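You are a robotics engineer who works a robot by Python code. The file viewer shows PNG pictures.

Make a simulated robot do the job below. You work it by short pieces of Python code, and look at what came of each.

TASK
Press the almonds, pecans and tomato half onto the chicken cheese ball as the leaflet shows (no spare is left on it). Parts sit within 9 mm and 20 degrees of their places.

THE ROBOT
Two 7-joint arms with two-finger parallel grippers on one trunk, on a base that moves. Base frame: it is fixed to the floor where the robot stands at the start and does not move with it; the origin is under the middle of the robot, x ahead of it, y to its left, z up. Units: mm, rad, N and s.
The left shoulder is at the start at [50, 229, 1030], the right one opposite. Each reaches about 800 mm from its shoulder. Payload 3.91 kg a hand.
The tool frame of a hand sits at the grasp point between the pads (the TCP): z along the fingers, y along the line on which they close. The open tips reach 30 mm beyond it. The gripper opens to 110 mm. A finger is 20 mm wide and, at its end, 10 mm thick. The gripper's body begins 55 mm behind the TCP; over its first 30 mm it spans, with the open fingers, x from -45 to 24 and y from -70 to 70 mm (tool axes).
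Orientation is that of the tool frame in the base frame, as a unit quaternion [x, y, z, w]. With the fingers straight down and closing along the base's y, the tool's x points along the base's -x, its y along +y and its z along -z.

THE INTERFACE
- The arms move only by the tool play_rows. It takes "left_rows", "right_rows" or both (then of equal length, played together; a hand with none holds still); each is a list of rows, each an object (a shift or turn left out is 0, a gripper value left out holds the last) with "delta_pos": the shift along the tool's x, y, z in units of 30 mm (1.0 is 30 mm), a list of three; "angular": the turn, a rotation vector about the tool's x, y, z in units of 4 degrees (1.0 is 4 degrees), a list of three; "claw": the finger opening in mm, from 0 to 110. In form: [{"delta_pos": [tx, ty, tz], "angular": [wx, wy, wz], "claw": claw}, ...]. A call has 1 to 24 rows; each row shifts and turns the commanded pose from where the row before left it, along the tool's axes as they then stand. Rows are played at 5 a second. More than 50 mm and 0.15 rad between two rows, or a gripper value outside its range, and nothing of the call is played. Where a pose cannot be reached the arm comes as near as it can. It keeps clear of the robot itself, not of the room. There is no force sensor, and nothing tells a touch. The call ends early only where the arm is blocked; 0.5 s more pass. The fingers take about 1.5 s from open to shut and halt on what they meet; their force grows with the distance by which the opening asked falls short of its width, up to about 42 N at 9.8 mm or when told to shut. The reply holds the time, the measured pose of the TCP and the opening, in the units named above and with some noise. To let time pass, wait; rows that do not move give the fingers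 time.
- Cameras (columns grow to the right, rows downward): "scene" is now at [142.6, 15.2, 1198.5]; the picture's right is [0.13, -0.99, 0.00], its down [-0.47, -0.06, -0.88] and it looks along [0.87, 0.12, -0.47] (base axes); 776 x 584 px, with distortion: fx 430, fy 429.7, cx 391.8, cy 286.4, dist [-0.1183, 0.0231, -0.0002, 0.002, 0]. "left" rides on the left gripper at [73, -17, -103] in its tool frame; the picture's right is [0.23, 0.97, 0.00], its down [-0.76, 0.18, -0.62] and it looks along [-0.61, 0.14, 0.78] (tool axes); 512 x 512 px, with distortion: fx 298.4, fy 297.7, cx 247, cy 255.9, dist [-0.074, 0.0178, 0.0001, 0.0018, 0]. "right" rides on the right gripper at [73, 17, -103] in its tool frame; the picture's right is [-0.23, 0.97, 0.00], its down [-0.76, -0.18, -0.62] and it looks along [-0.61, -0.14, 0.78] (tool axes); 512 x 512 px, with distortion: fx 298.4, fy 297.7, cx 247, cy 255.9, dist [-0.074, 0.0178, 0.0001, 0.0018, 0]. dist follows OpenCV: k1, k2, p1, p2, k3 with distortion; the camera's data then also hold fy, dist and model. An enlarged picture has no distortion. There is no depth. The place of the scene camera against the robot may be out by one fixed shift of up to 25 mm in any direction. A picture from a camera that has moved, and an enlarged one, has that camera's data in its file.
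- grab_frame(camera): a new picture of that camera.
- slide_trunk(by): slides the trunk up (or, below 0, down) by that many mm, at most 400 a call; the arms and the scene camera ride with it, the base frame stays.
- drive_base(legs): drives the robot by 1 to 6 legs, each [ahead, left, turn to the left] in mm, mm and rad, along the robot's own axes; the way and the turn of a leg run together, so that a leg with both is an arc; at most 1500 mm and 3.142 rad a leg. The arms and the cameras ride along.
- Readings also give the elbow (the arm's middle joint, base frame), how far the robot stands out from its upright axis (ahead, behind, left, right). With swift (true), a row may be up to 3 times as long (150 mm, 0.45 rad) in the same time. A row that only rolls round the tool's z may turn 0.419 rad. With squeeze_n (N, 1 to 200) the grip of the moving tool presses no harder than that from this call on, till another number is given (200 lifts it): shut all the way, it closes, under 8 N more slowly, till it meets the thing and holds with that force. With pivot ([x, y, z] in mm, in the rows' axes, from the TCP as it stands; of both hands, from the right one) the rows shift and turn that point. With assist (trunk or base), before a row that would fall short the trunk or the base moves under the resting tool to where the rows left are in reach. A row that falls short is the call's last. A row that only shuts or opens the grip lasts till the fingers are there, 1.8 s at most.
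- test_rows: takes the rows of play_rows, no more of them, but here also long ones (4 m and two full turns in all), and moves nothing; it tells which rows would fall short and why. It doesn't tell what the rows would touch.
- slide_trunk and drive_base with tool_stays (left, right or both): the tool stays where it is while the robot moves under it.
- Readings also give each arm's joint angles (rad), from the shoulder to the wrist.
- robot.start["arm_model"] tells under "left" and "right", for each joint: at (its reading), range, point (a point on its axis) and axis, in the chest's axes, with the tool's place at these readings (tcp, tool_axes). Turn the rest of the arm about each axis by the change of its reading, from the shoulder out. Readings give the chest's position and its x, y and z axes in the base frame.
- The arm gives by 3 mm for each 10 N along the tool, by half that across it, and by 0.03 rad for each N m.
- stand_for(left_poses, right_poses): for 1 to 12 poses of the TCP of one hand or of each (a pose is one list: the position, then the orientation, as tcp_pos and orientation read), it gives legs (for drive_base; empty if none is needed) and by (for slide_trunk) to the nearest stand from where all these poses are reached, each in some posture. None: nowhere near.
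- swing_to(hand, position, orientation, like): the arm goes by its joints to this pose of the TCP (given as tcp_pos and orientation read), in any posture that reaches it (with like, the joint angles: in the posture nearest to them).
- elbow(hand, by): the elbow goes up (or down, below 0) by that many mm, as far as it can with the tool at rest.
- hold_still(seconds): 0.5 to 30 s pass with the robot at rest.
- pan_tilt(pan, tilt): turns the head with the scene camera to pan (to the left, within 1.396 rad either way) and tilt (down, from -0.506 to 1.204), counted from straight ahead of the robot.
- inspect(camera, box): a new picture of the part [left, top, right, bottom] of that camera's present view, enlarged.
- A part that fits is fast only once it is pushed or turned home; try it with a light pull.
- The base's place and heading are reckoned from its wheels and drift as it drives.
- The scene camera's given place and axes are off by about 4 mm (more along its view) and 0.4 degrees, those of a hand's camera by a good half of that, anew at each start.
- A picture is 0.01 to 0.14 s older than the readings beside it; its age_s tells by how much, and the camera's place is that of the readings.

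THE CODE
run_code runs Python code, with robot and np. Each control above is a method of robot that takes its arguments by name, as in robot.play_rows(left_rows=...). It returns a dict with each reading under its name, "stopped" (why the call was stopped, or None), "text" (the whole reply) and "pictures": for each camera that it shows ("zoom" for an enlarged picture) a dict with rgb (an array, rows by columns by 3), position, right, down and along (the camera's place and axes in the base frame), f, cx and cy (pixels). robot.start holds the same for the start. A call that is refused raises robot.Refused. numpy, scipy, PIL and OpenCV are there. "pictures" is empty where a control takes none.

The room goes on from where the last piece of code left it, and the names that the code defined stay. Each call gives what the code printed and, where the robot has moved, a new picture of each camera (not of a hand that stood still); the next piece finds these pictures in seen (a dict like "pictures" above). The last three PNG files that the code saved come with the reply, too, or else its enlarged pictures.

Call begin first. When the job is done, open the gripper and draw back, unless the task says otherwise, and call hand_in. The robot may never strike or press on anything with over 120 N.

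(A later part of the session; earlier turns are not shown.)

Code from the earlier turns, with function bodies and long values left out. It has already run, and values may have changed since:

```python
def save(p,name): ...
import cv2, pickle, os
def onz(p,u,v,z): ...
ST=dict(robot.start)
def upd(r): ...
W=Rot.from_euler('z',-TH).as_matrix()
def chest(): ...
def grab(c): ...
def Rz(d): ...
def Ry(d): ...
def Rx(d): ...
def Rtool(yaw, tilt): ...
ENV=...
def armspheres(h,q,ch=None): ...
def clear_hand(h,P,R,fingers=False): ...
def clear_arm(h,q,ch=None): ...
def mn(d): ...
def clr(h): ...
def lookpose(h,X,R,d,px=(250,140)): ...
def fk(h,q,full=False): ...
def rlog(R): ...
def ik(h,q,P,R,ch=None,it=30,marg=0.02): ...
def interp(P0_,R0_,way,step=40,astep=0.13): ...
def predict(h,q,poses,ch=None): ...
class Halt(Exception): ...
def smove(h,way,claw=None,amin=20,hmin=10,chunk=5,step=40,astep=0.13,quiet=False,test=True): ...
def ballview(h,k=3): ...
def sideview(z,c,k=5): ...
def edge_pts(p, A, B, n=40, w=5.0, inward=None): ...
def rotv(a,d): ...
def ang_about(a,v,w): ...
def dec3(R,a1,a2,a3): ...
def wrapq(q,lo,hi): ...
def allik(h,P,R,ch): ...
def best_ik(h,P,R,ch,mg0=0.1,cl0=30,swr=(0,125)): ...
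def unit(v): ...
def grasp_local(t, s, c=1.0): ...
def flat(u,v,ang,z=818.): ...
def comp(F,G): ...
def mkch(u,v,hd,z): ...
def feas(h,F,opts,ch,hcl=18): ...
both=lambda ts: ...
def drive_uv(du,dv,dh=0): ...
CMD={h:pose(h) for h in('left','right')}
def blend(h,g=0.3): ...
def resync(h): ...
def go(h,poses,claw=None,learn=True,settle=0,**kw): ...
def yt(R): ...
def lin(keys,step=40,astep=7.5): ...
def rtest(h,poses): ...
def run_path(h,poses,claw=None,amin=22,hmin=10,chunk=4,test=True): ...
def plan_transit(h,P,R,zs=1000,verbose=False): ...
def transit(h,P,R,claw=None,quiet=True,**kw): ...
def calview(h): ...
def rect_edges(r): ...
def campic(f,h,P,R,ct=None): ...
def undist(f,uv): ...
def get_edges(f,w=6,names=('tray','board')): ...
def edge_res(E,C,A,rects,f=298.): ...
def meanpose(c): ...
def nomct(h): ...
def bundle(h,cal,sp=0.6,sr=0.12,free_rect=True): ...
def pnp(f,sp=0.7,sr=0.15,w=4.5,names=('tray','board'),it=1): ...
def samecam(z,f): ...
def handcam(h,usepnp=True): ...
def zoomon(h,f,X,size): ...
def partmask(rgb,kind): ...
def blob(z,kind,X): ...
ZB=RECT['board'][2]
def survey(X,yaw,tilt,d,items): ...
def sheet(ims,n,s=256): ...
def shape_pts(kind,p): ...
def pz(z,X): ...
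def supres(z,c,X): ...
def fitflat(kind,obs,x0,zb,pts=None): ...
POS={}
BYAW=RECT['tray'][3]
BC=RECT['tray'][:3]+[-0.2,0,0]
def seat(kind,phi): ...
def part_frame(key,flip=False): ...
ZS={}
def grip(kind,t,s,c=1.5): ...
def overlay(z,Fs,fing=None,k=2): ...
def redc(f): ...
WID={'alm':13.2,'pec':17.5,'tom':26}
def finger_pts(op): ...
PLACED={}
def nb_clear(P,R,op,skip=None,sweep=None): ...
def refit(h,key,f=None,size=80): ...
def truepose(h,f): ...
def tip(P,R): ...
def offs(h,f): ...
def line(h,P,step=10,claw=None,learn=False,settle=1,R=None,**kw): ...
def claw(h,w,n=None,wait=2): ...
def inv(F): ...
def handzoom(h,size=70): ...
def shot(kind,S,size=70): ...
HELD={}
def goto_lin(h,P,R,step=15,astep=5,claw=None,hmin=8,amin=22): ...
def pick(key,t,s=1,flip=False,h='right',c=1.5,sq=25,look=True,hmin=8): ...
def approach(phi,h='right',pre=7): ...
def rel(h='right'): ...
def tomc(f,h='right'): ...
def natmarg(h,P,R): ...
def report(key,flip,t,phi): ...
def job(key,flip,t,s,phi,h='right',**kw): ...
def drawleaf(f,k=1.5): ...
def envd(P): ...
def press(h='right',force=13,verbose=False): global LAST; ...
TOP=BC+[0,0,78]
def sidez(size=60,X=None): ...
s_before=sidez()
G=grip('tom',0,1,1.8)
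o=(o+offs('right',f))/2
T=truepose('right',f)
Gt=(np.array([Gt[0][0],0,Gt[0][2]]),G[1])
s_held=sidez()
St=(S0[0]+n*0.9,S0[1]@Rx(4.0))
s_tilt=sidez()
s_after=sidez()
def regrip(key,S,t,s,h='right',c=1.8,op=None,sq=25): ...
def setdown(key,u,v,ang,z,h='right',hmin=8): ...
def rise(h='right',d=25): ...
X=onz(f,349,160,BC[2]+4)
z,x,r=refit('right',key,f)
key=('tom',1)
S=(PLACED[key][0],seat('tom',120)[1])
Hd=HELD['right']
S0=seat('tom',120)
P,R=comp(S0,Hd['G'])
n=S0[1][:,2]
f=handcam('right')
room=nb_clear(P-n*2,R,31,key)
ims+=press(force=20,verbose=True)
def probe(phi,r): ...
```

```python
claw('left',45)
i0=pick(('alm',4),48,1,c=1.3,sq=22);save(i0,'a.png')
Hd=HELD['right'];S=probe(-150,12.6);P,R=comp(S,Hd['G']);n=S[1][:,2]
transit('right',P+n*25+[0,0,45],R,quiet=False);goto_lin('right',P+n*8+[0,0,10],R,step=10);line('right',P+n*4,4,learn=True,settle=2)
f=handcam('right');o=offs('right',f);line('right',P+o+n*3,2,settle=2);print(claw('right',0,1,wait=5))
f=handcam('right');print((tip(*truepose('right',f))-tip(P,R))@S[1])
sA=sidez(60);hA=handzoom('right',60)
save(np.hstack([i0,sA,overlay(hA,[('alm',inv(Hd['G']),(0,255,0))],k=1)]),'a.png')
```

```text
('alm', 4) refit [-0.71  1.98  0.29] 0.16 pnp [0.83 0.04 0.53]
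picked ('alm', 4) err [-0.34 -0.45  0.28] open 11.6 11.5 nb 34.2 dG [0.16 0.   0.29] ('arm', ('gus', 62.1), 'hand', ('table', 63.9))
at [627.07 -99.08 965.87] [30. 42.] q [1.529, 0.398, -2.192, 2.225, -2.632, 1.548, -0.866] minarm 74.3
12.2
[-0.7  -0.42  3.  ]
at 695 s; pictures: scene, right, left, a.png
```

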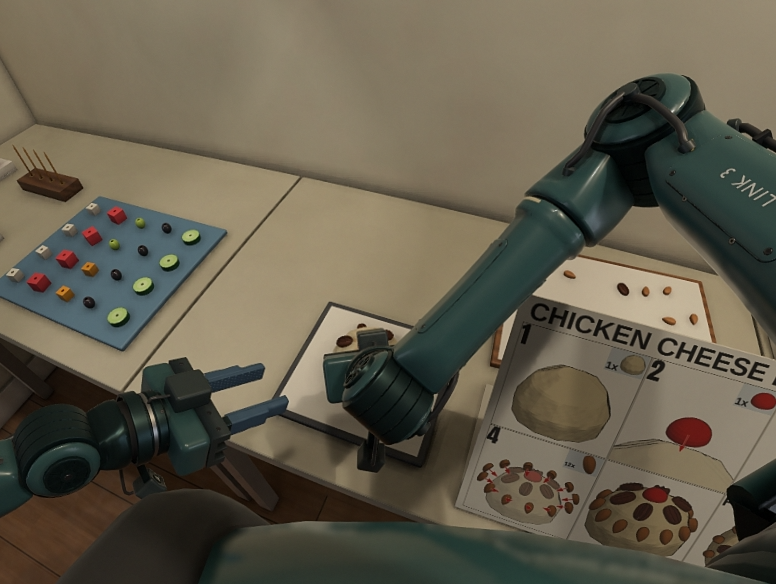

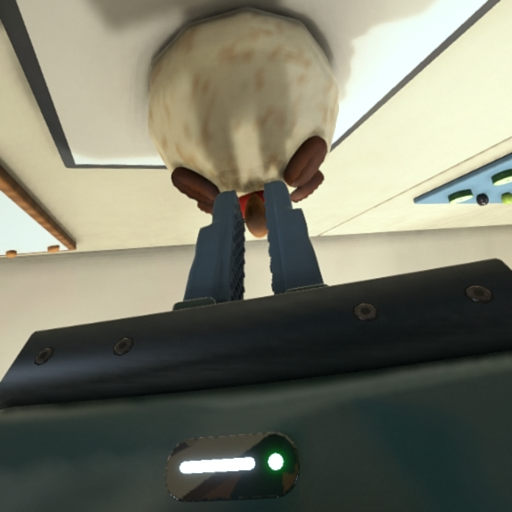

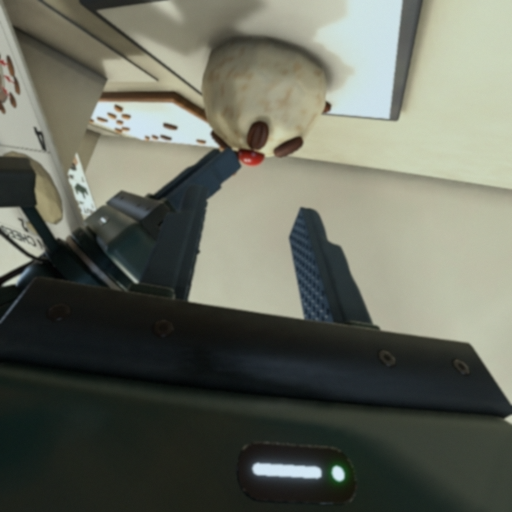

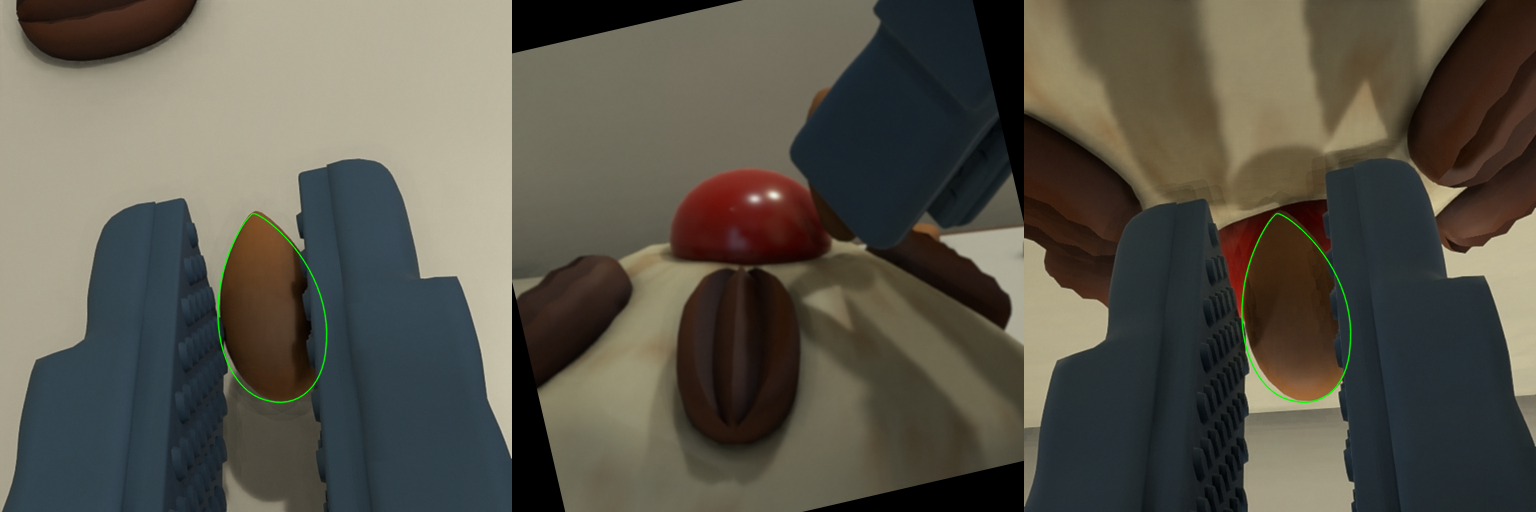

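```python
def shift(a,b,box):
    l,t,r_,bt=box;A=cv2.cvtColor(a,cv2.COLOR_RGB2LAB)[t:bt,l:r_,1].astype(np.float32);B=cv2.cvtColor(b,cv2.COLOR_RGB2LAB)[t:bt,l:r_,1].astype(np.float32)
    M=np.eye(2,3,dtype=np.float32);cv2.findTransformECC(A,B,M,cv2.MOTION_TRANSLATION);return M[:,2]
ims=[];hs=[]
for d in(1.5,0.5,-0.5,-1.5,-2.5,-3.5):
    line('right',P+o+n*d,0.5,settle=2);f=handcam('right');e=(tip(*truepose('right',f))-tip(P,R))@S[1];s_=sidez(60)
    m=(shift(sA,s_,(140,155,260,255))-shift(sA,s_,(150,290,300,460)))/6.1
    print(d,e.round(1),'tomato moved mm',m.round(2),ST['right_opening']);ims.append(s_[60:360,120:420]);hs.append(handzoom('right',60)[ 'rgb'][130:430,130:430])
    if abs(m[0])>0.7: break
line('right',P+o+n*6,1.5,settle=2);s_=sidez(60);print('after',((shift(sA,s_,(140,155,260,255))-shift(sA,s_,(150,290,300,460)))/6.1).round(2))
save(np.vstack([np.hstack([sA[60:360,120:420]]+ims[-3:]+[s_[60:360,120:420]]),np.hstack([hA['rgb'][130:430,130:430]]+hs[-3:]+[handzoom('right',60)['rgb'][130:430,130:430]])]),'a.png')
```

```text
1.5 [-0.7 -1.2  1.8] tomato moved mm [-0.05 -0.11] 12.2
0.5 [-0.7 -1.   0.7] tomato moved mm [-0.05 -0.1 ] 12.2
-0.5 [-0.7 -0.8 -0.2] tomato moved mm [-0.07 -0.07] 12.2
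-1.5 [-0.9 -0.8 -0.9] tomato moved mm [-0.07 -0.1 ] 12.2
-2.5 [-0.2 -0.4 -1.9] tomato moved mm [-0.05 -0.12] 12.4
-3.5 [-1.2 -0.3 -2.7] tomato moved mm [-0.07 -0.11] 12.4
after [ 0.03 -0.08]
at 703 s; pictures: scene, right, a.png
```

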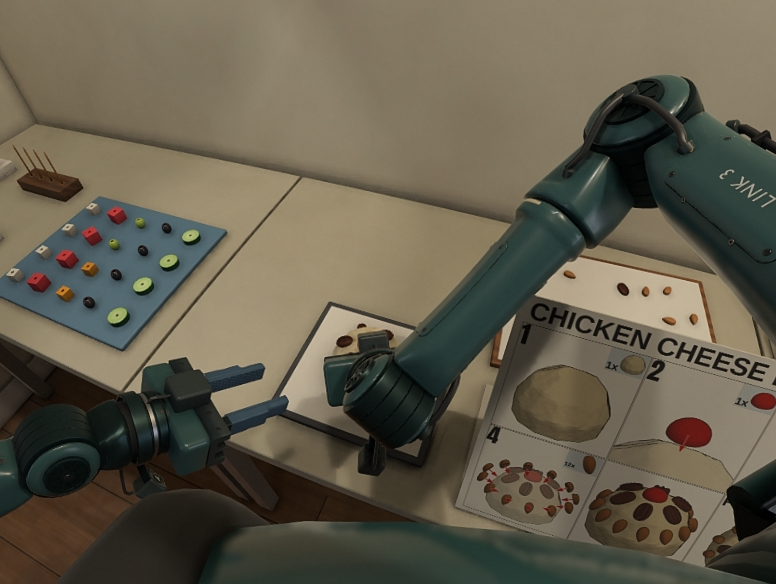

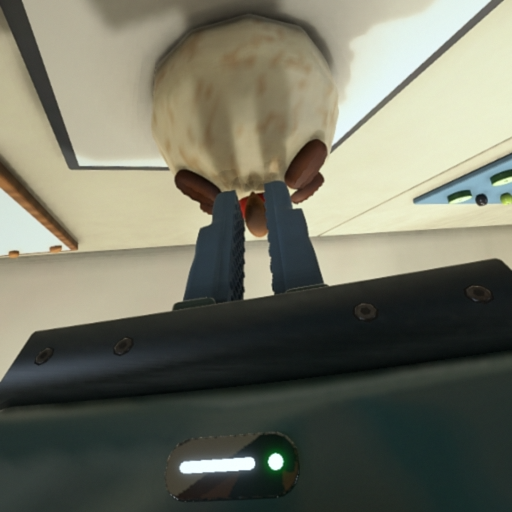

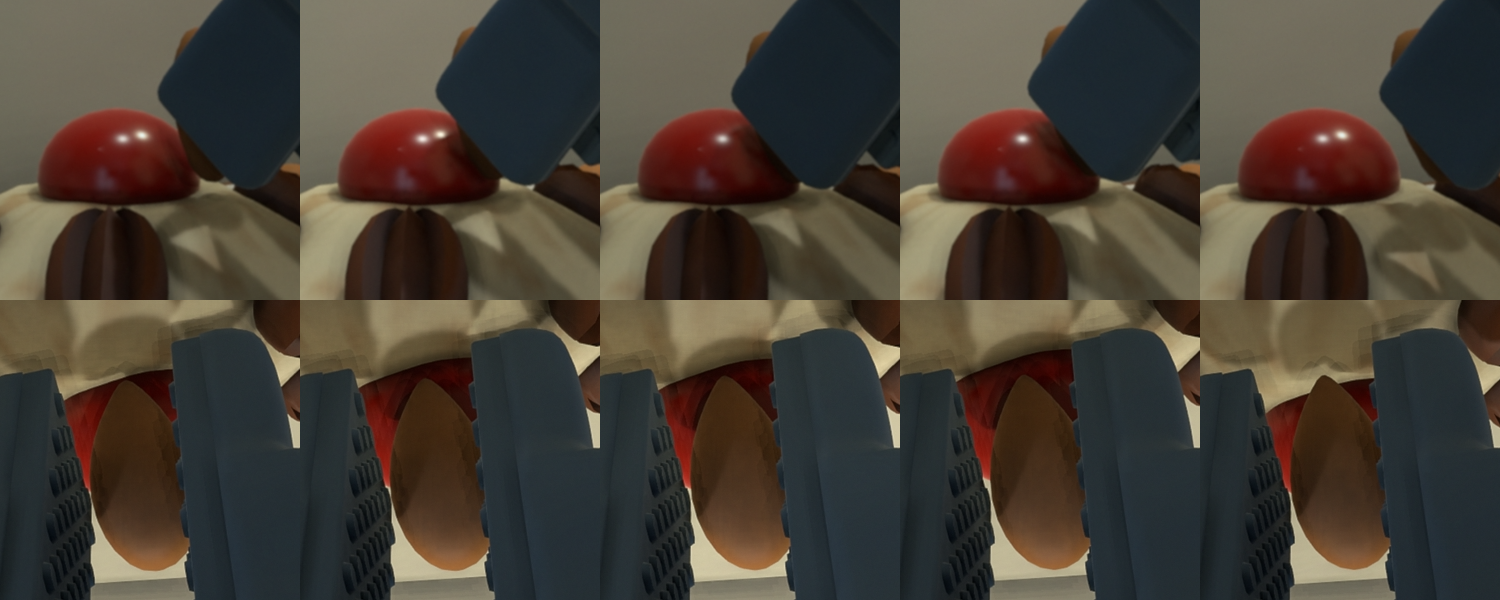

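```python
claw('right',0,8,wait=2);line('right',P+n*25+[0,0,35],10)
goto_lin('left',lookpose('left',TOP,Rtool(-30,62),340,px=(250,150)),Rtool(-30,62),step=25)
ims=[setdown(('alm',4),958,-391,-62,ZB)]
report(('pec',6),0,10,30);report(('pec',4),0,25,-150)
ims+=job(('pec',4),0,25,-1,-150);save(sheet(ims,4,256),'a.png')
```

```text
set down ('alm', 4) [-0.59 -0.41  0.16] 0.19
('pec', 6) 30 10 [(1, 0.6, 0.75, ('ball', 37.5), ('ball', 83.9)), (-1, 0.7, 0.55, ('ball', 28.1), ('ball', 83.9))]
('pec', 4) -150 25 [(1, 0.01, 0.63, ('table', 66.2), ('leaf', 76.5)), (-1, 0.78, 0.63, ('table', 75.0), ('leaf', 76.5))]
('pec', 4) refit [-0.41  0.05 -0.01] 0.13 pnp [ 0.2  -0.25 -0.74]
picked ('pec', 4) err [ 0.74 -0.47 -0.11] open 16.3 16.3 nb 39.8 dG [-0.18  0.   -0.04] ('arm', ('leaf', 83.0), 'hand', ('table', 104.8))
pressed ('pec', 4) -150 contact [0.  0.2 0.1] full [ 0.4 -0.5 -0.3] released [ 1.1 -0.2 -2.7] w 16.3 stay 1.0 ('arm', ('leaf', 55.9), 'hand', ('leaf', 74.7))
at 755 s; pictures: scene, right, left, a.png
```

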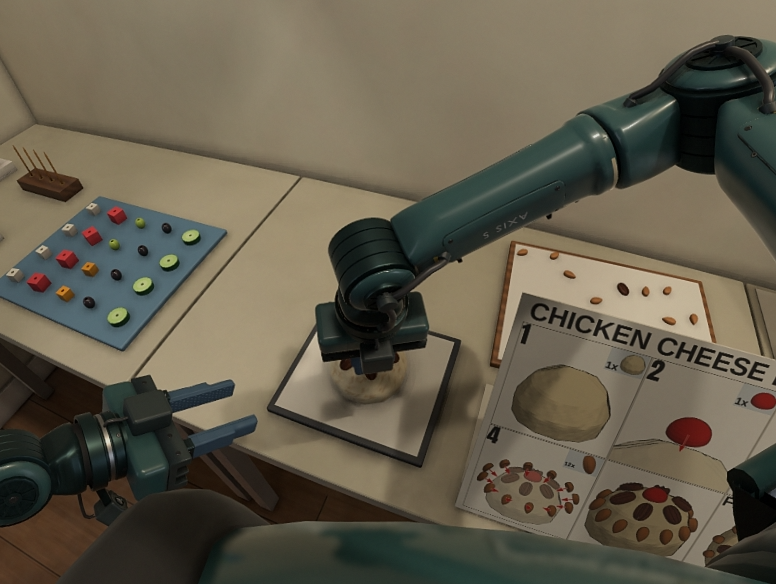

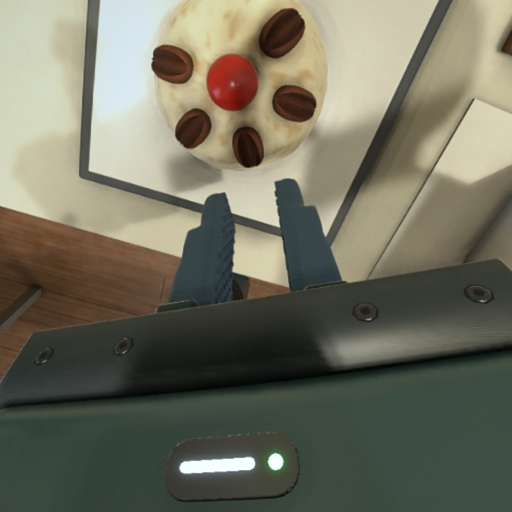

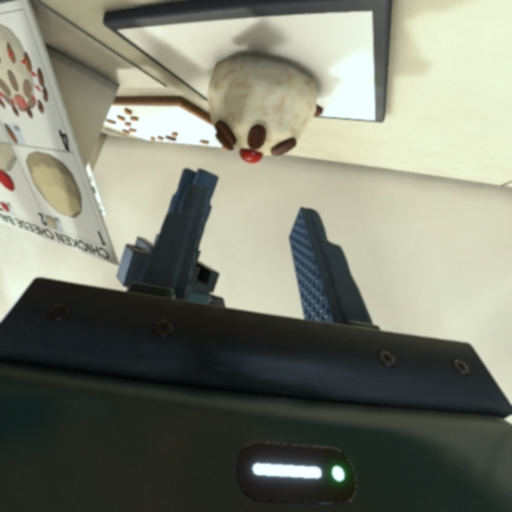

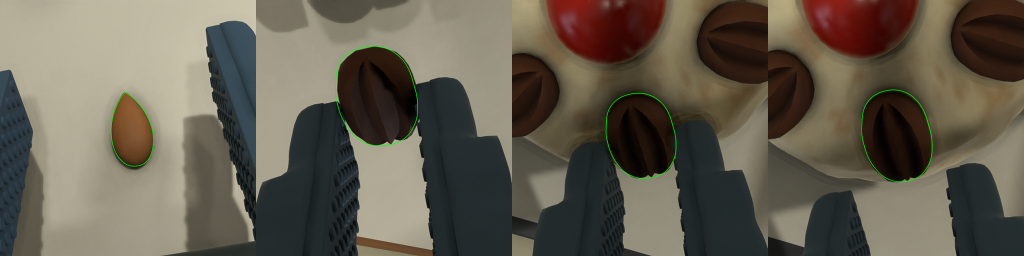

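```python
goto_lin('left',[400,200,1080],Rtool(-40,35),step=35)
ims=job(('pec',6),0,10,-1,30);ZS.pop(('pec',6),None);save(sheet(ims,3,256),'a.png')
def repress(phi,t,s):
    key=('pec',phi);regrip(key,PLACED[key],t,s);Hd=HELD['right'];S0=seat('pec',phi);P,R=comp(S0,Hd['G']);n=S0[1][:,2]
    line('right',P+n*8,3,learn=True,settle=2);f=handcam('right');Hd.update(S=S0,P=P,R=R,n=n,o=offs('right',f),phi=phi)
    im=press()[1]
    if LAST['stay']<0.8: raise Halt('did not stay')
    return im
for phi,t,s in[(-30,25,-1),(-90,35,-1),(150,25,1),(90,25,1)]:
    ims.append(repress(phi,t,s));save(sheet(ims,7,215),'a.png')
```

```text
('pec', 6) refit [-0.22 -0.15 -0.13] 0.46 pnp [-0.71 -0.08 -0.81]
picked ('pec', 6) err [1.03 0.09 0.5 ] open 16.2 16.2 nb 43.7 dG [-0.96  0.    0.43] ('arm', ('leaf', 52.1), 'hand', ('ball', 56.2))
pressed ('pec', 6) 30 contact [-0.7  0.4  0.1] full [-0.7  0.3  0. ] released [-0.3  0.4 -2.5] w 16.2 stay 1.0 ('arm', ('leaf', 57.4), 'hand', ('ball', 101.8))
regripped ('pec', -30) room 7.5 15.8 15.8 [-0.64  0.    0.55]
pressed ('pec', -30) -30 contact [-0.3  0.1 -0.1] full [-0.1  0.5  0. ] released [ 0.1  0.  -3.1] w 15.8 stay 1.0 ('arm', ('leaf', 62.1), 'hand', ('leaf', 89.0))
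regripped ('pec', -90) room 9.4 15.9 15.9 [-0.78  0.   -0.73]
pressed ('pec', -90) -90 contact [0.  0.3 0.2] full [-0.   0.4  0.2] released [-0.1  1.6 -2.3] w 15.9 stay 1.0 ('arm', ('leaf', 45.5), 'hand', ('leaf', 78.5))
regripped ('pec', 150) room 7.0 16.0 16.0 [0.23 0.   0.34]
pressed ('pec', 150) 150 contact [-0.3  0.3  0. ] full [-0.3  0.2 -0.1] released [ 0.2  0.4 -3.3] w 16.0 stay 1.0 ('arm', ('leaf', 77.0), 'hand', ('ball', 96.1))
regripped ('pec', 90) room 7.7 16.0 16.0 [-0.1   0.   -0.09]
pressed ('pec', 90) 90 contact [-0.1 -0.6 -0.3] full [-0.1 -0.6 -0.4] released [-0.1 -0.3 -2.1] w 16.4 stay 1.0 ('arm', ('leaf', 71.5), 'hand', ('ball', 94.2))
at 873 s; pictures: scene, right, left, a.png
```

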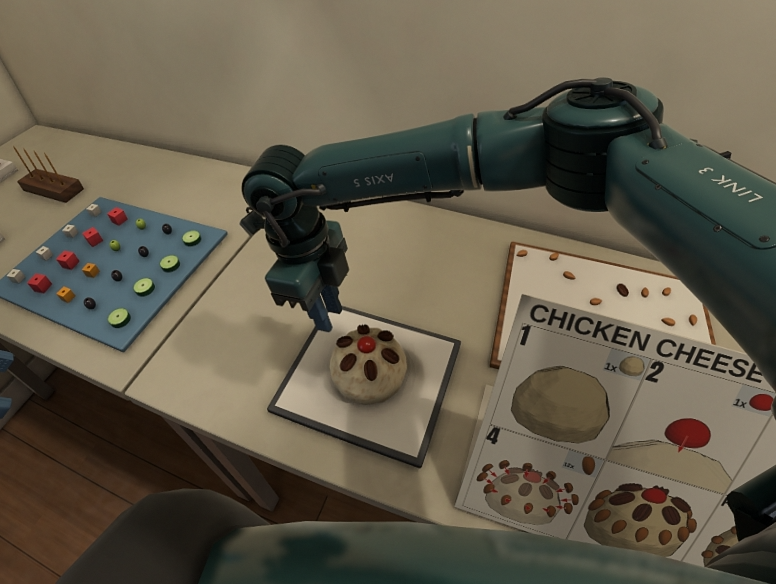

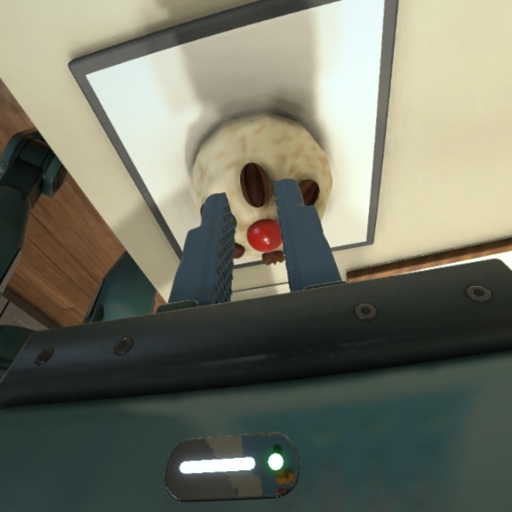

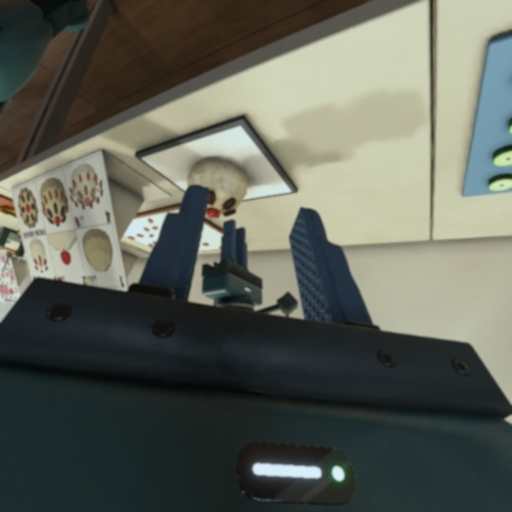

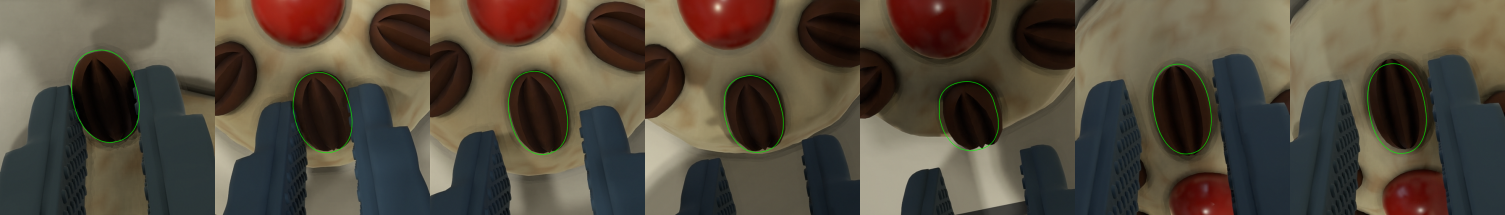

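```python
import pickle
POS[('alm',2)]=np.array([1047.5,-307,-37.]);ENV['tz']=815.
def score(F,kind,t,s,hcl=22):
    a=comp(F,grip(kind,t,s))
    if min(clear_hand('right',*a).values())<hcl: return -1
    return natmarg('right',*a)
TS=[(t,s) for t in(25,30,35,40,45,50) for s in(1,-1)];PH=[-45,-15,15,45,75,105,135,165,-165]
AK=[k for k in POS if k[0]=='alm']
SA={(k,ts):score(part_frame(k),'alm',*ts) for k in AK for ts in TS};SS={(ph,ts):score(seat('alm',ph),'alm',*ts) for ph in PH for ts in TS}
from scipy.optimize import linear_sum_assignment
Cst=np.zeros((len(PH),len(AK)));Bst={}
for i,ph in enumerate(PH):
    for j,k in enumerate(AK):
        b=max(TS,key=lambda ts:min(SA[k,ts],SS[ph,ts],0.6)+0.03*(ts[1]>0)-0.001*abs(ts[0]-38));Bst[ph,k]=b;Cst[i,j]=min(SA[k,b],SS[ph,b],0.6)
ii,jj=linear_sum_assignment(-Cst)
for i,j in zip(ii,jj): b=Bst[PH[i],AK[j]];print(PH[i],AK[j],b,SA[AK[j],b],SS[PH[i],b],round(nb_clear(*comp(part_frame(AK[j]),grip('alm',*b)),22,AK[j],[0,0,15]),1))
for k in AK:
    if AK.index(k) not in jj: print('left over',k,[(t,s,score(part_frame(k),'alm',t,s)) for t in(-25,0,25,45) for s in(1,-1) if score(part_frame(k),'alm',t,s)>0.3])
for hd,u in[(0,330),(17,300),(-17,300),(-35,265)]:
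  for v in(-100,0,100,180):
    ch=mkch(u,v,hd,1275);out=[]
    for ph,t,s in[(-135,45,1),(-105,55,-1),(-105,62,1),(-75,55,-1),(-75,60,1)]:
        ob=best_ik('right',*comp(seat('alm',ph),grip('alm',t,s)),ch,cl0=20);out.append(None if ob is None else (round(float(ob[2].max())),round(float(ob[1].max()),2)))
    print(hd,u,v,out)
print([(ph,t,s,mn(clear_hand('right',*comp(seat('alm',ph),grip('alm',t,s))))) for ph in(-135,-105,-75) for t,s in[(50,-1),(55,-1),(55,1),(62,1)]])
```

```text
-45 ('alm', 10) (25, 1) 1.27 0.78 11.4
-15 ('alm', 8) (25, 1) 0.85 0.82 29.6
15 ('alm', 9) (40, -1) 0.8 0.6 20.0
45 ('alm', 2) (45, 1) 0.76 0.72 20.6
75 ('alm', 6) (45, 1) 0.59 0.63 15.6
105 ('alm', 4) (45, 1) 0.58 0.63 37.5
135 ('alm', 14) (35, 1) 0.6 0.57 33.4
165 ('alm', 5) (35, 1) 0.78 0.6 12.1
-165 ('alm', 12) (45, -1) 0.67 0.57 18.8
left over ('alm', 1) []
left over ('alm', 3) [(-25, 1, 0.92), (-25, -1, 0.92)]
left over ('alm', 7) [(-25, 1, 0.55), (-25, -1, 1.27), (0, -1, 0.78)]
left over ('alm', 11) [(-25, 1, 0.86), (0, 1, 1.31)]
left over ('alm', 13) [(0, 1, 0.79), (0, -1, 1.19), (25, 1, 0.34), (25, -1, 0.9)]
0 330 -100 [(44, 0.43), None, (37, 0.26), None, (30, 0.21)]
0 330 0 [(61, 0.29), None, (33, 0.3), None, (25, 0.15)]
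0 330 100 [(71, 0.27), (30, 0.45), (40, 0.46), None, (28, 0.22)]
0 330 180 [(71, 0.35), (38, 0.52), (54, 0.51), None, (32, 0.66)]
17 300 -100 [(36, 0.31), None, (31, 0.21), None, (27, 0.24)]
17 300 0 [(63, 0.19), None, (25, 0.14), None, None]
17 300 100 [(71, 0.21), (30, 0.36), (45, 0.36), None, (22, 0.13)]
17 300 180 [(71, 0.31), (38, 0.46), (62, 0.43), (35, 0.21), (53, 0.57)]
-17 300 -100 [(67, 0.62), (28, 0.37), (46, 0.45), None, (31, 0.2)]
-17 300 0 [(69, 0.59), (30, 0.8), (46, 0.73), None, (32, 0.33)]
-17 300 100 [(71, 0.57), (35, 0.81), (51, 0.8), None, (36, 0.8)]
-17 300 180 [(71, 0.63), (38, 0.87), (56, 0.81), (25, 0.53), (41, 0.82)]
-35 265 -100 [(71, 0.27), None, None, None, None]
-35 265 0 [(71, 0.51), (38, 0.33), (54, 0.26), None, (35, 0.13)]
-35 265 100 [(71, 0.71), (38, 0.52), (62, 0.46), (29, 0.31), (45, 0.31)]
-35 265 180 [(71, 0.84), (38, 0.61), (62, 0.57), (35, 0.37), (52, 0.4)]
[(-135, 50, -1, ('leaf', 42.1)), (-135, 55, -1, ('leaf', 49.8)), (-135, 55, 1, ('leaf', 49.8)), (-135, 62, 1, ('ball', 51.5)), (-105, 50, -1, ('leaf', 14.5)), (-105, 55, -1, ('leaf', 30.2)), (-105, 55, 1, ('leaf', -3.1)), (-105, 62, 1, ('leaf', 11.7)), (-75, 50, -1, ('leaf', 11.5)), (-75, 55, -1, ('leaf', 27.4)), (-75, 55, 1, ('leaf', 27.4)), (-75, 62, 1, ('leaf', 28.7))]
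at 873 s; pictures: none, as the robot has not moved
```

```python
def ajob(k,t,s,phi,h='right',force=9,verbose=False,**kw):
    i0=pick(('alm',k),t,s,h=h,c=1.4,sq=22,**kw);save(i0,'a.png');Hd=HELD[h];Hd['rel']=16
    S=seat('alm',phi);room=nb_clear(*comp(S,Hd['G']),16,None,S[1][:,2]*15)
    if room<2.8: raise Halt(f'room {room}')
    approach(phi,h);ims=[i0]+press(h,force=force,verbose=verbose);save(sheet(ims,3,300),'a.png')
    if LAST['stay']<0.8: raise Halt('did not stay')
    return ims
ims=ajob(4,45,1,105,verbose=True);save(sheet(ims,3,400),'a.png')
```

```text
('alm', 4) refit [-0.08 -0.16  0.44] 0.17 pnp [0.1  0.01 0.08]
picked ('alm', 4) err [-0.39  0.11 -0.38] open 11.5 11.5 nb 37.7 dG [-0.4  0.  -0.4] ('arm', ('gus', 52.2), 'hand', ('table', 66.4))
pressed ('alm', 4) 105 contact [-0.1  0.6  0.5] full [-0.1  0.6  0.5] released [ 0.3  0.5 -0.8] w 11.5 stay 1.0 ('arm', ('leaf', 63.0), 'hand', ('ball', 81.8))
[(3.0, -0.2, -0.1, 3.1), (2.0, 0.3, -0.2, 1.7), (1.0, -0.2, 0.7, 0.7), (0.0, -0.1, 0.6, 0.5)]
at 908 s; pictures: scene, right, a.png
```

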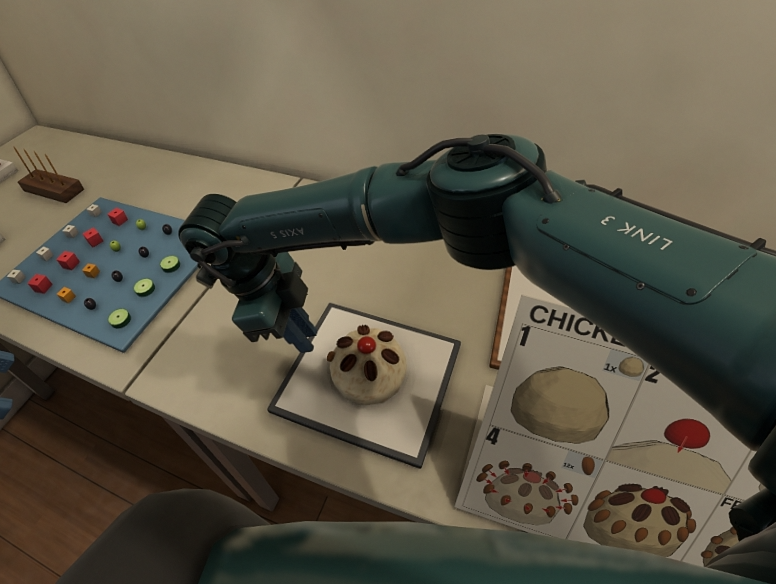

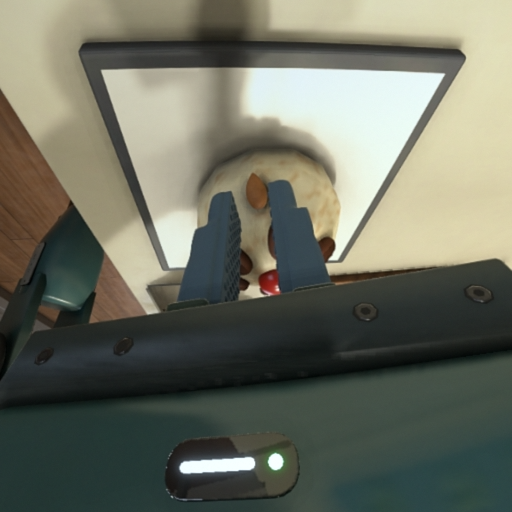

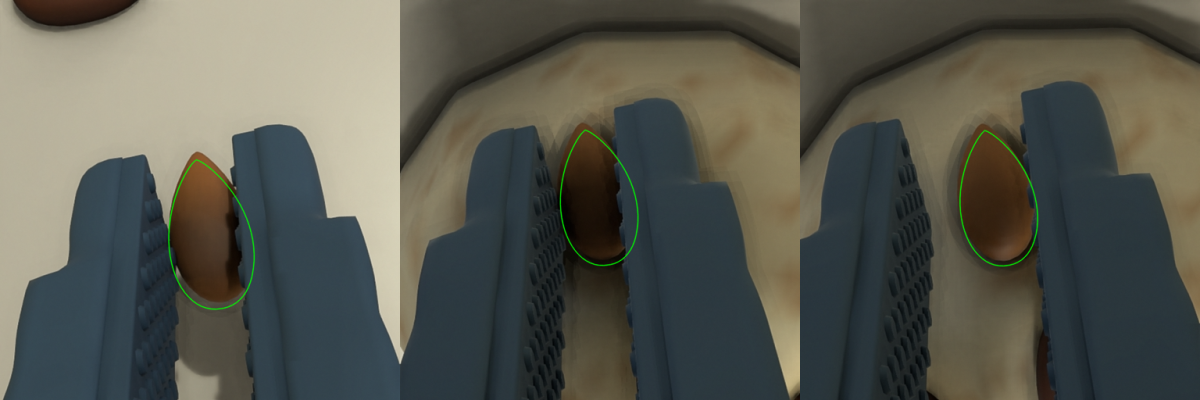

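```python
ims=ajob(6,45,1,75);ims+=ajob(2,45,1,45);save(sheet(ims,6,240),'a.png')
```

```text
('alm', 6) refit [-0.78 -0.51  1.08] 0.08 pnp [ 0.76 -0.68  0.59]
picked ('alm', 6) err [-0.05 -1.27 -0.18] open 11.4 11.4 nb 15.4 dG [ 0.44  0.   -0.24] ('arm', ('leaf', 55.6), 'hand', ('table', 65.9))
pressed ('alm', 6) 75 contact [-0.   0.2  0.8] full [0.1 0.  0.7] released [ 1.2  0.3 -0.6] w 11.4 stay 1.0 ('arm', ('leaf', 57.7), 'hand', ('ball', 79.0))
('alm', 2) refit [ 0.35 -0.48 -2.12] 0.21 pnp [0.62 0.03 0.15]
Traceback (most recent call last):
  File "code76", line 2, in <module>
    ims=ajob(6,45,1,75);ims+=ajob(2,45,1,45);save(sheet(ims,6,240),'a.png')
                             ~~~~^^^^^^^^^^^
  File "code75", line 3, in ajob
    i0=pick(('alm',k),t,s,h=h,c=1.4,sq=22,**kw);save(i0,'a.png');Hd=HELD[h];Hd['rel']=16
  File "code52", line 22, in pick
    if wa[1]<18: raise Halt(f'arm {wa}')
                 ^^^^^^^^^^^^^^^^^^^^^^^
Halt: arm ('leaf', 12.4)
at 949 s; pictures: scene, right, a.png
```

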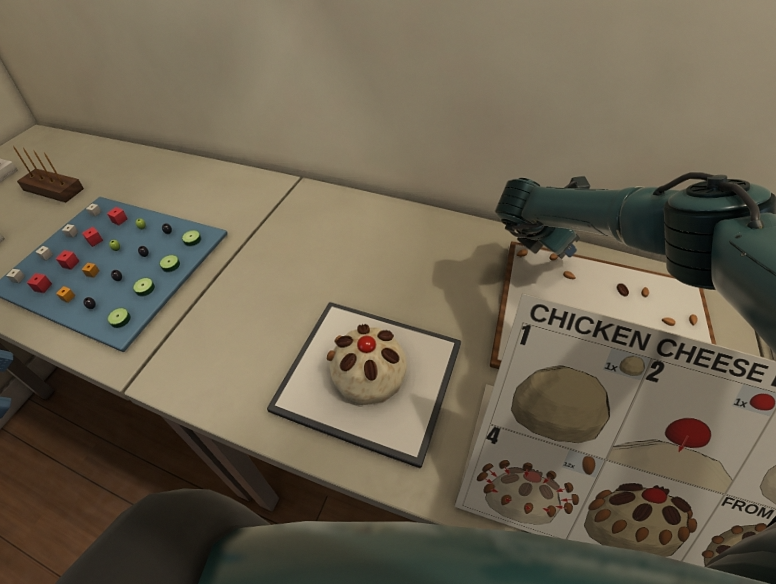

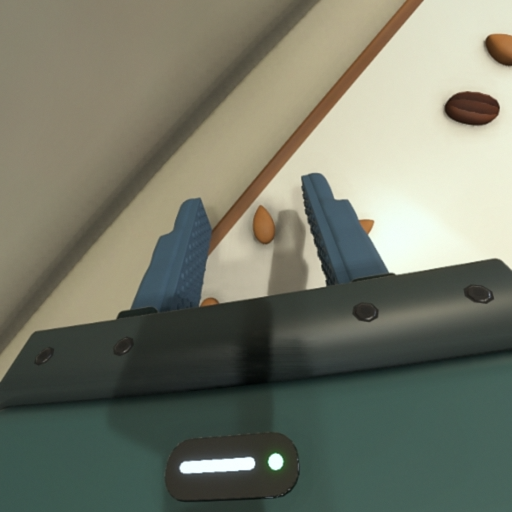

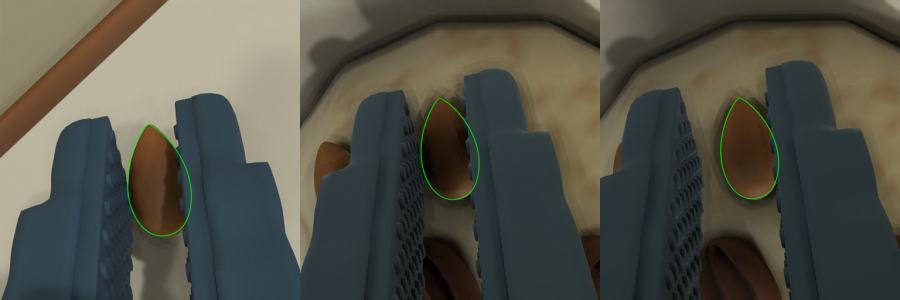

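```python
def ensure_elbow(h,P,R,want=42):
    for _ in range(3):
        wa=predict(h,ST[h+'_joint angles'],[(P,R)])[0]
        if wa[1]>=want or wa[0] not in('leaf','gus'): break
        e0=ST[h+'_elbow'][2];r=upd(robot.elbow(hand=h,by=45))
        if r['stopped'] or ST[h+'_elbow'][2]<e0+4: break
    return wa
_goto=goto_lin
def goto_lin(h,P,R,**kw):
    lo=_goto(h,P,R,**kw)
    if P[2]<930: ensure_elbow(h,np.array(P)-[0,0,22],R)
    return lo
_transit=transit
def transit(h,P,R,**kw):
    p,r=CMD[h]
    if np.linalg.norm(p-P)<45 and np.linalg.norm(rlog(r.T@R))<0.1: return _goto(h,P,R,claw=kw.get('claw'))
    return _transit(h,P,R,**kw)
ims=ajob(2,45,1,45);ims+=ajob(9,40,-1,15);save(sheet(ims,6,240),'a.png')
```

```text
('alm', 2) refit [-0.04  0.83 -0.14] 0.22 pnp [0.66 0.03 0.15]
picked ('alm', 2) err [ 0.35 -0.52  0.16] open 11.8 11.8 nb 21.1 dG [0.53 0.   0.1 ] ('arm', ('gus', 66.0), 'hand', ('table', 65.5))
pressed ('alm', 2) 45 contact [ 0.3 -1.   1.5] full [ 0.3 -0.9  1.5] released [ 1.3 -0.1 -0.8] w 11.7 stay 1.0 ('arm', ('leaf', 54.3), 'hand', ('ball', 81.1))
('alm', 9) refit [-0.2   0.57 -0.75] 0.28 pnp [ 1.   -0.79 -0.59]
picked ('alm', 9) err [-0.68 -0.86 -0.06] open 11.3 11.3 nb 20.1 dG [-0.02  0.   -0.  ] ('arm', ('gus', 70.3), 'hand', ('table', 73.4))
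pressed ('alm', 9) 15 contact [-0.6  1.1  1.4] full [-0.6  1.1  1.4] released [ 0.9  0.9 -1. ] w 11.3 stay 1.0 ('arm', ('leaf', 62.0), 'hand', ('ball', 88.2))
at 1009 s; pictures: scene, right, a.png
```

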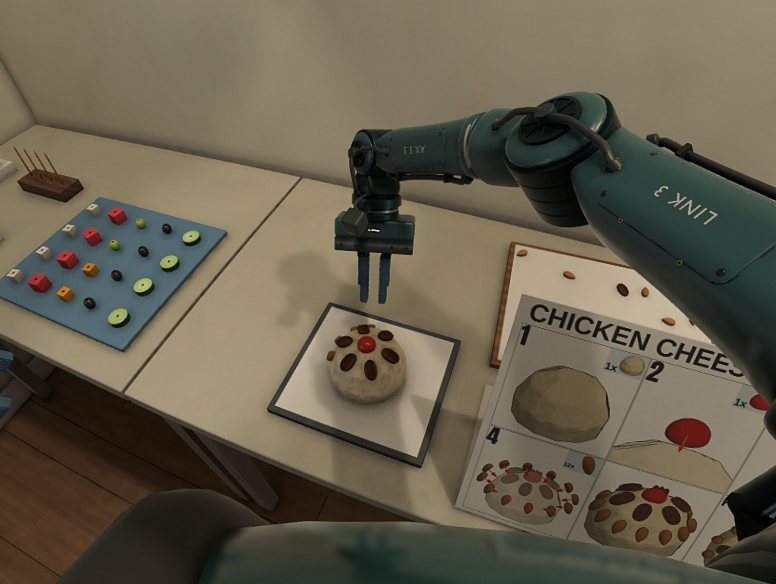

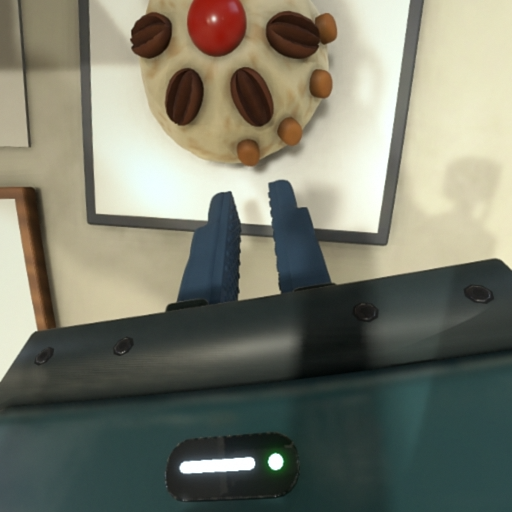

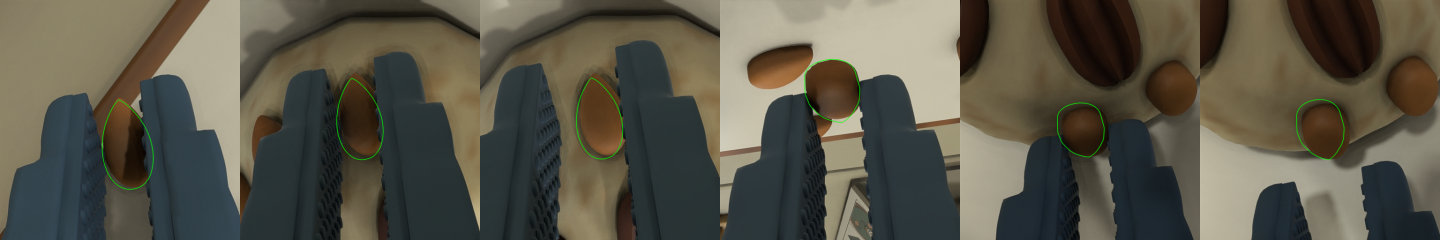

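```python
ims=ajob(8,25,1,-15);ims+=ajob(10,25,1,-45);save(sheet(ims,6,240),'a.png')
```

```text
('alm', 8) refit [ 0.07 -0.15  0.34] 0.13 pnp [-0.4  -0.02 -0.66]
picked ('alm', 8) err [ 0.01 -0.21  0.66] open 11.5 11.5 nb 29.5 dG [-0.26  0.    0.7 ] ('arm', ('mill', 41.6), 'hand', ('mill', 32.9))
pressed ('alm', 8) -15 contact [0.5 0.2 0.9] full [0.4 0.3 0.9] released [ 1.1 -0.  -1.9] w 11.4 stay 1.0 ('arm', ('leaf', 61.9), 'hand', ('table', 81.2))
('alm', 10) refit [-0.17 -0.47 -1.36] 0.38 pnp [ 0.68 -0.07 -0.29]
picked ('alm', 10) err [ 0.1   0.29 -0.23] open 11.7 11.7 nb 28.4 dG [ 0.28  0.   -0.29] ('arm', ('leaf', 53.5), 'hand', ('leaf', 67.0))
Traceback (most recent call last):
  File "code53", line 5, in approach
    transit(h,P+n*pre+out*25+up*25,R)
    ~~~~~~~^^^^^^^^^^^^^^^^^^^^^^^^^^
  File "code77", line 18, in transit
    return _transit(h,P,R,**kw)
  File "code35", line 69, in transit
    lo=run_path(h,plan_transit(h,P,R,**kw),claw,test=False)
                  ~~~~~~~~~~~~^^^^^^^^^^^^
  File "code35", line 67, in plan_transit
    raise Halt('no transit')
Halt: no transit
at 1062 s; pictures: scene, right, a.png
```

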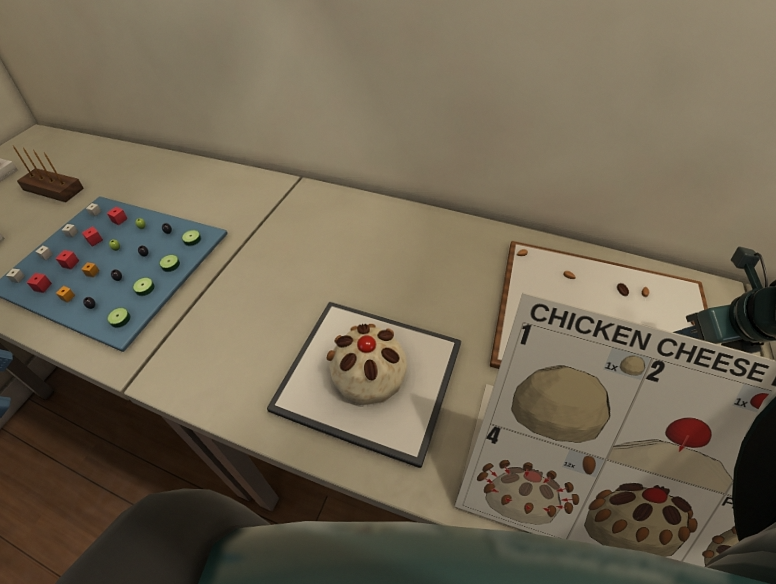

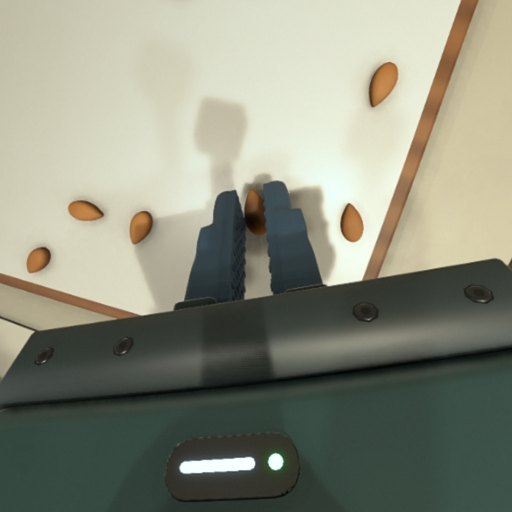

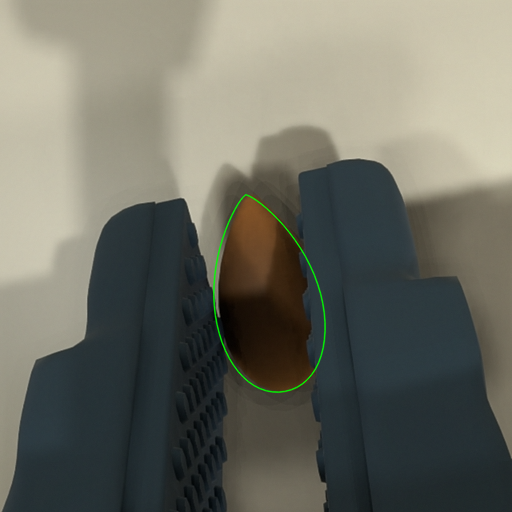

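```python
print(CMD['right'][0],yt(CMD['right'][1]),ST['right_joint angles'])
Hd=HELD['right'];S=seat('alm',-45);P,R=comp(S,Hd['G']);n=S[1][:,2];up=np.array([0,0,1.]);Pg=P+n*7+unit(n+up*0.6)*25+up*25
print(Pg,yt(R),best_ik('right',Pg,R,chest())[0][::3])
try: plan_transit('right',Pg,R,verbose=True)
except Halt as e: print(e)
```

```text
[ 883.54 -529.35  878.06] (np.float64(-150.03569226548188), np.float64(-25.000000000000025)) [-0.614, 1.827, -0.553, 1.6, 0.89, 0.028, -2.073]
[ 757.55 -136.66  919.74] (np.float64(-224.47940633799772), np.float64(40.49999999999999)) [[ 1.65  0.76 -2.46  1.44 -0.26  0.72  1.2 ]
 [ 1.42  0.89 -2.05  1.44 -0.69  0.82  1.47]
 [ 1.1   0.94 -1.56  1.44 -1.03  0.98  1.64]
 [ 1.51  0.85 -2.2   1.44  2.58 -0.78 -1.75]
 [ 1.21  0.93 -1.73  1.44  2.21 -0.92 -1.55]]
-74 4 ('leaf', 67.3) 42.1 0.276
-74 5 ('leaf', 77.5) 43.0 0.262
-74 6 ('leaf', 67.3) 43.0 0.271
286 4 ('leaf', 67.3) -11.2 0.302
286 5 ('leaf', 32.8) 30.9 0.441
286 6 ('leaf', 56.6) 43.0 0.542
no transit
at 1062 s; pictures: none, as the robot has not moved
```

```python
print(W@np.array(ST['right_elbow']))
goto_lin('right',[884,-520,1060],Rtool(-150,-10),step=30);print(ST['right_joint angles'],W@np.array(ST['right_elbow']))
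for Pq,Rq in[([880,-330,1100],Rtool(-150,0)),([820,-150,1060],Rtool(-180,0))]:
    goto_lin('right',Pq,Rq,step=30);print(ST['right_joint angles'],W@np.array(ST['right_elbow']),clr('right'))
```

```text
[ 687.09 -606.38 1319.5 ]
[-0.578, 2.569, -0.862, 1.742, 0.469, 0.541, -1.194] [ 682.97 -453.68 1479.8 ]
[-0.564, 2.562, -0.188, 1.681, -0.511, 0.817, 0.049] [ 680.32 -444.17 1481.4 ] ('arm', ('wall', 215.1), 'hand', ('leaf', 150.0))
[-0.976, 2.564, 0.538, 1.595, -0.981, 0.967, 1.271] [ 730.76 -384.58 1408.4 ] ('arm', ('leaf', 194.6), 'hand', ('leaf', 103.3))
at 1069 s; pictures: scene, right
```

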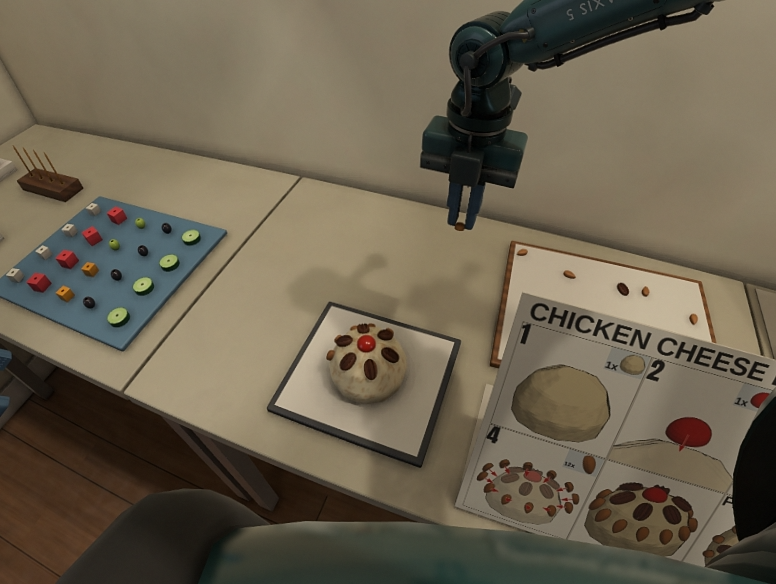

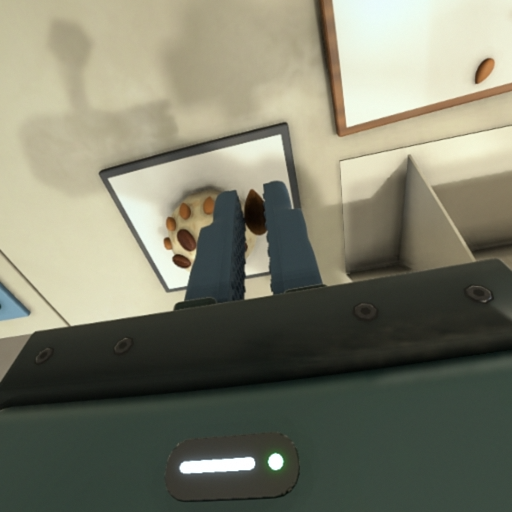

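```python
goto_lin('right',[850,-300,1190],Rtool(-150,0),step=30);goto_lin('right',[850,-560,1200],Rtool(-150,0),step=30)
q0=np.array(ST['right_joint angles']);print(q0)
Pq,Rq=np.array([850,-520,1200.]),Rtool(-150,0);ob=best_ik('right',Pq,Rq,chest())
for q1,sw in zip(ob[0],ob[3]):
    if q1[5]<0 or sw%12>1 and sw%12<11: continue
    lo=1e9;dev=0;zmin=1e9
    for s_ in np.linspace(0,1,25):
        q=q0+(q1-q0)*s_;S_,Pp,Rp=armspheres('right',q);lo=min(lo,mn(clear_arm('right',q))[1],mn(clear_hand('right',Pp,Rp,True))[1]);dev=max(dev,np.linalg.norm(Pp-Pq));zmin=min(zmin,Pp[2])
    print(round(sw),q1,'clear',lo,'dev',round(dev),'zmin',round(zmin))
```

```text
[ 0.69  2.08 -0.75  1.66 -1.19  1.54 -0.07]
36 [ 0.12  2.44 -0.69  1.72 -0.68  1.13 -0.26] clear 134.4 dev 41 zmin 1200
48 [ 0.25  2.32 -0.65  1.72 -0.86  1.24 -0.14] clear 134.4 dev 41 zmin 1200
60 [ 0.4   2.19 -0.62  1.72 -1.02  1.37 -0.04] clear 134.4 dev 41 zmin 1200
72 [ 0.57  2.07 -0.63  1.72 -1.16  1.51  0.03] clear 134.4 dev 41 zmin 1200
84 [ 0.8   1.94 -0.69  1.72 -1.3   1.66  0.09] clear 134.4 dev 41 zmin 1199
96 [ 1.16  1.83 -0.9   1.72 -1.42  1.82  0.12] clear 134.4 dev 41 zmin 1194
at 1073 s; pictures: scene, right
```

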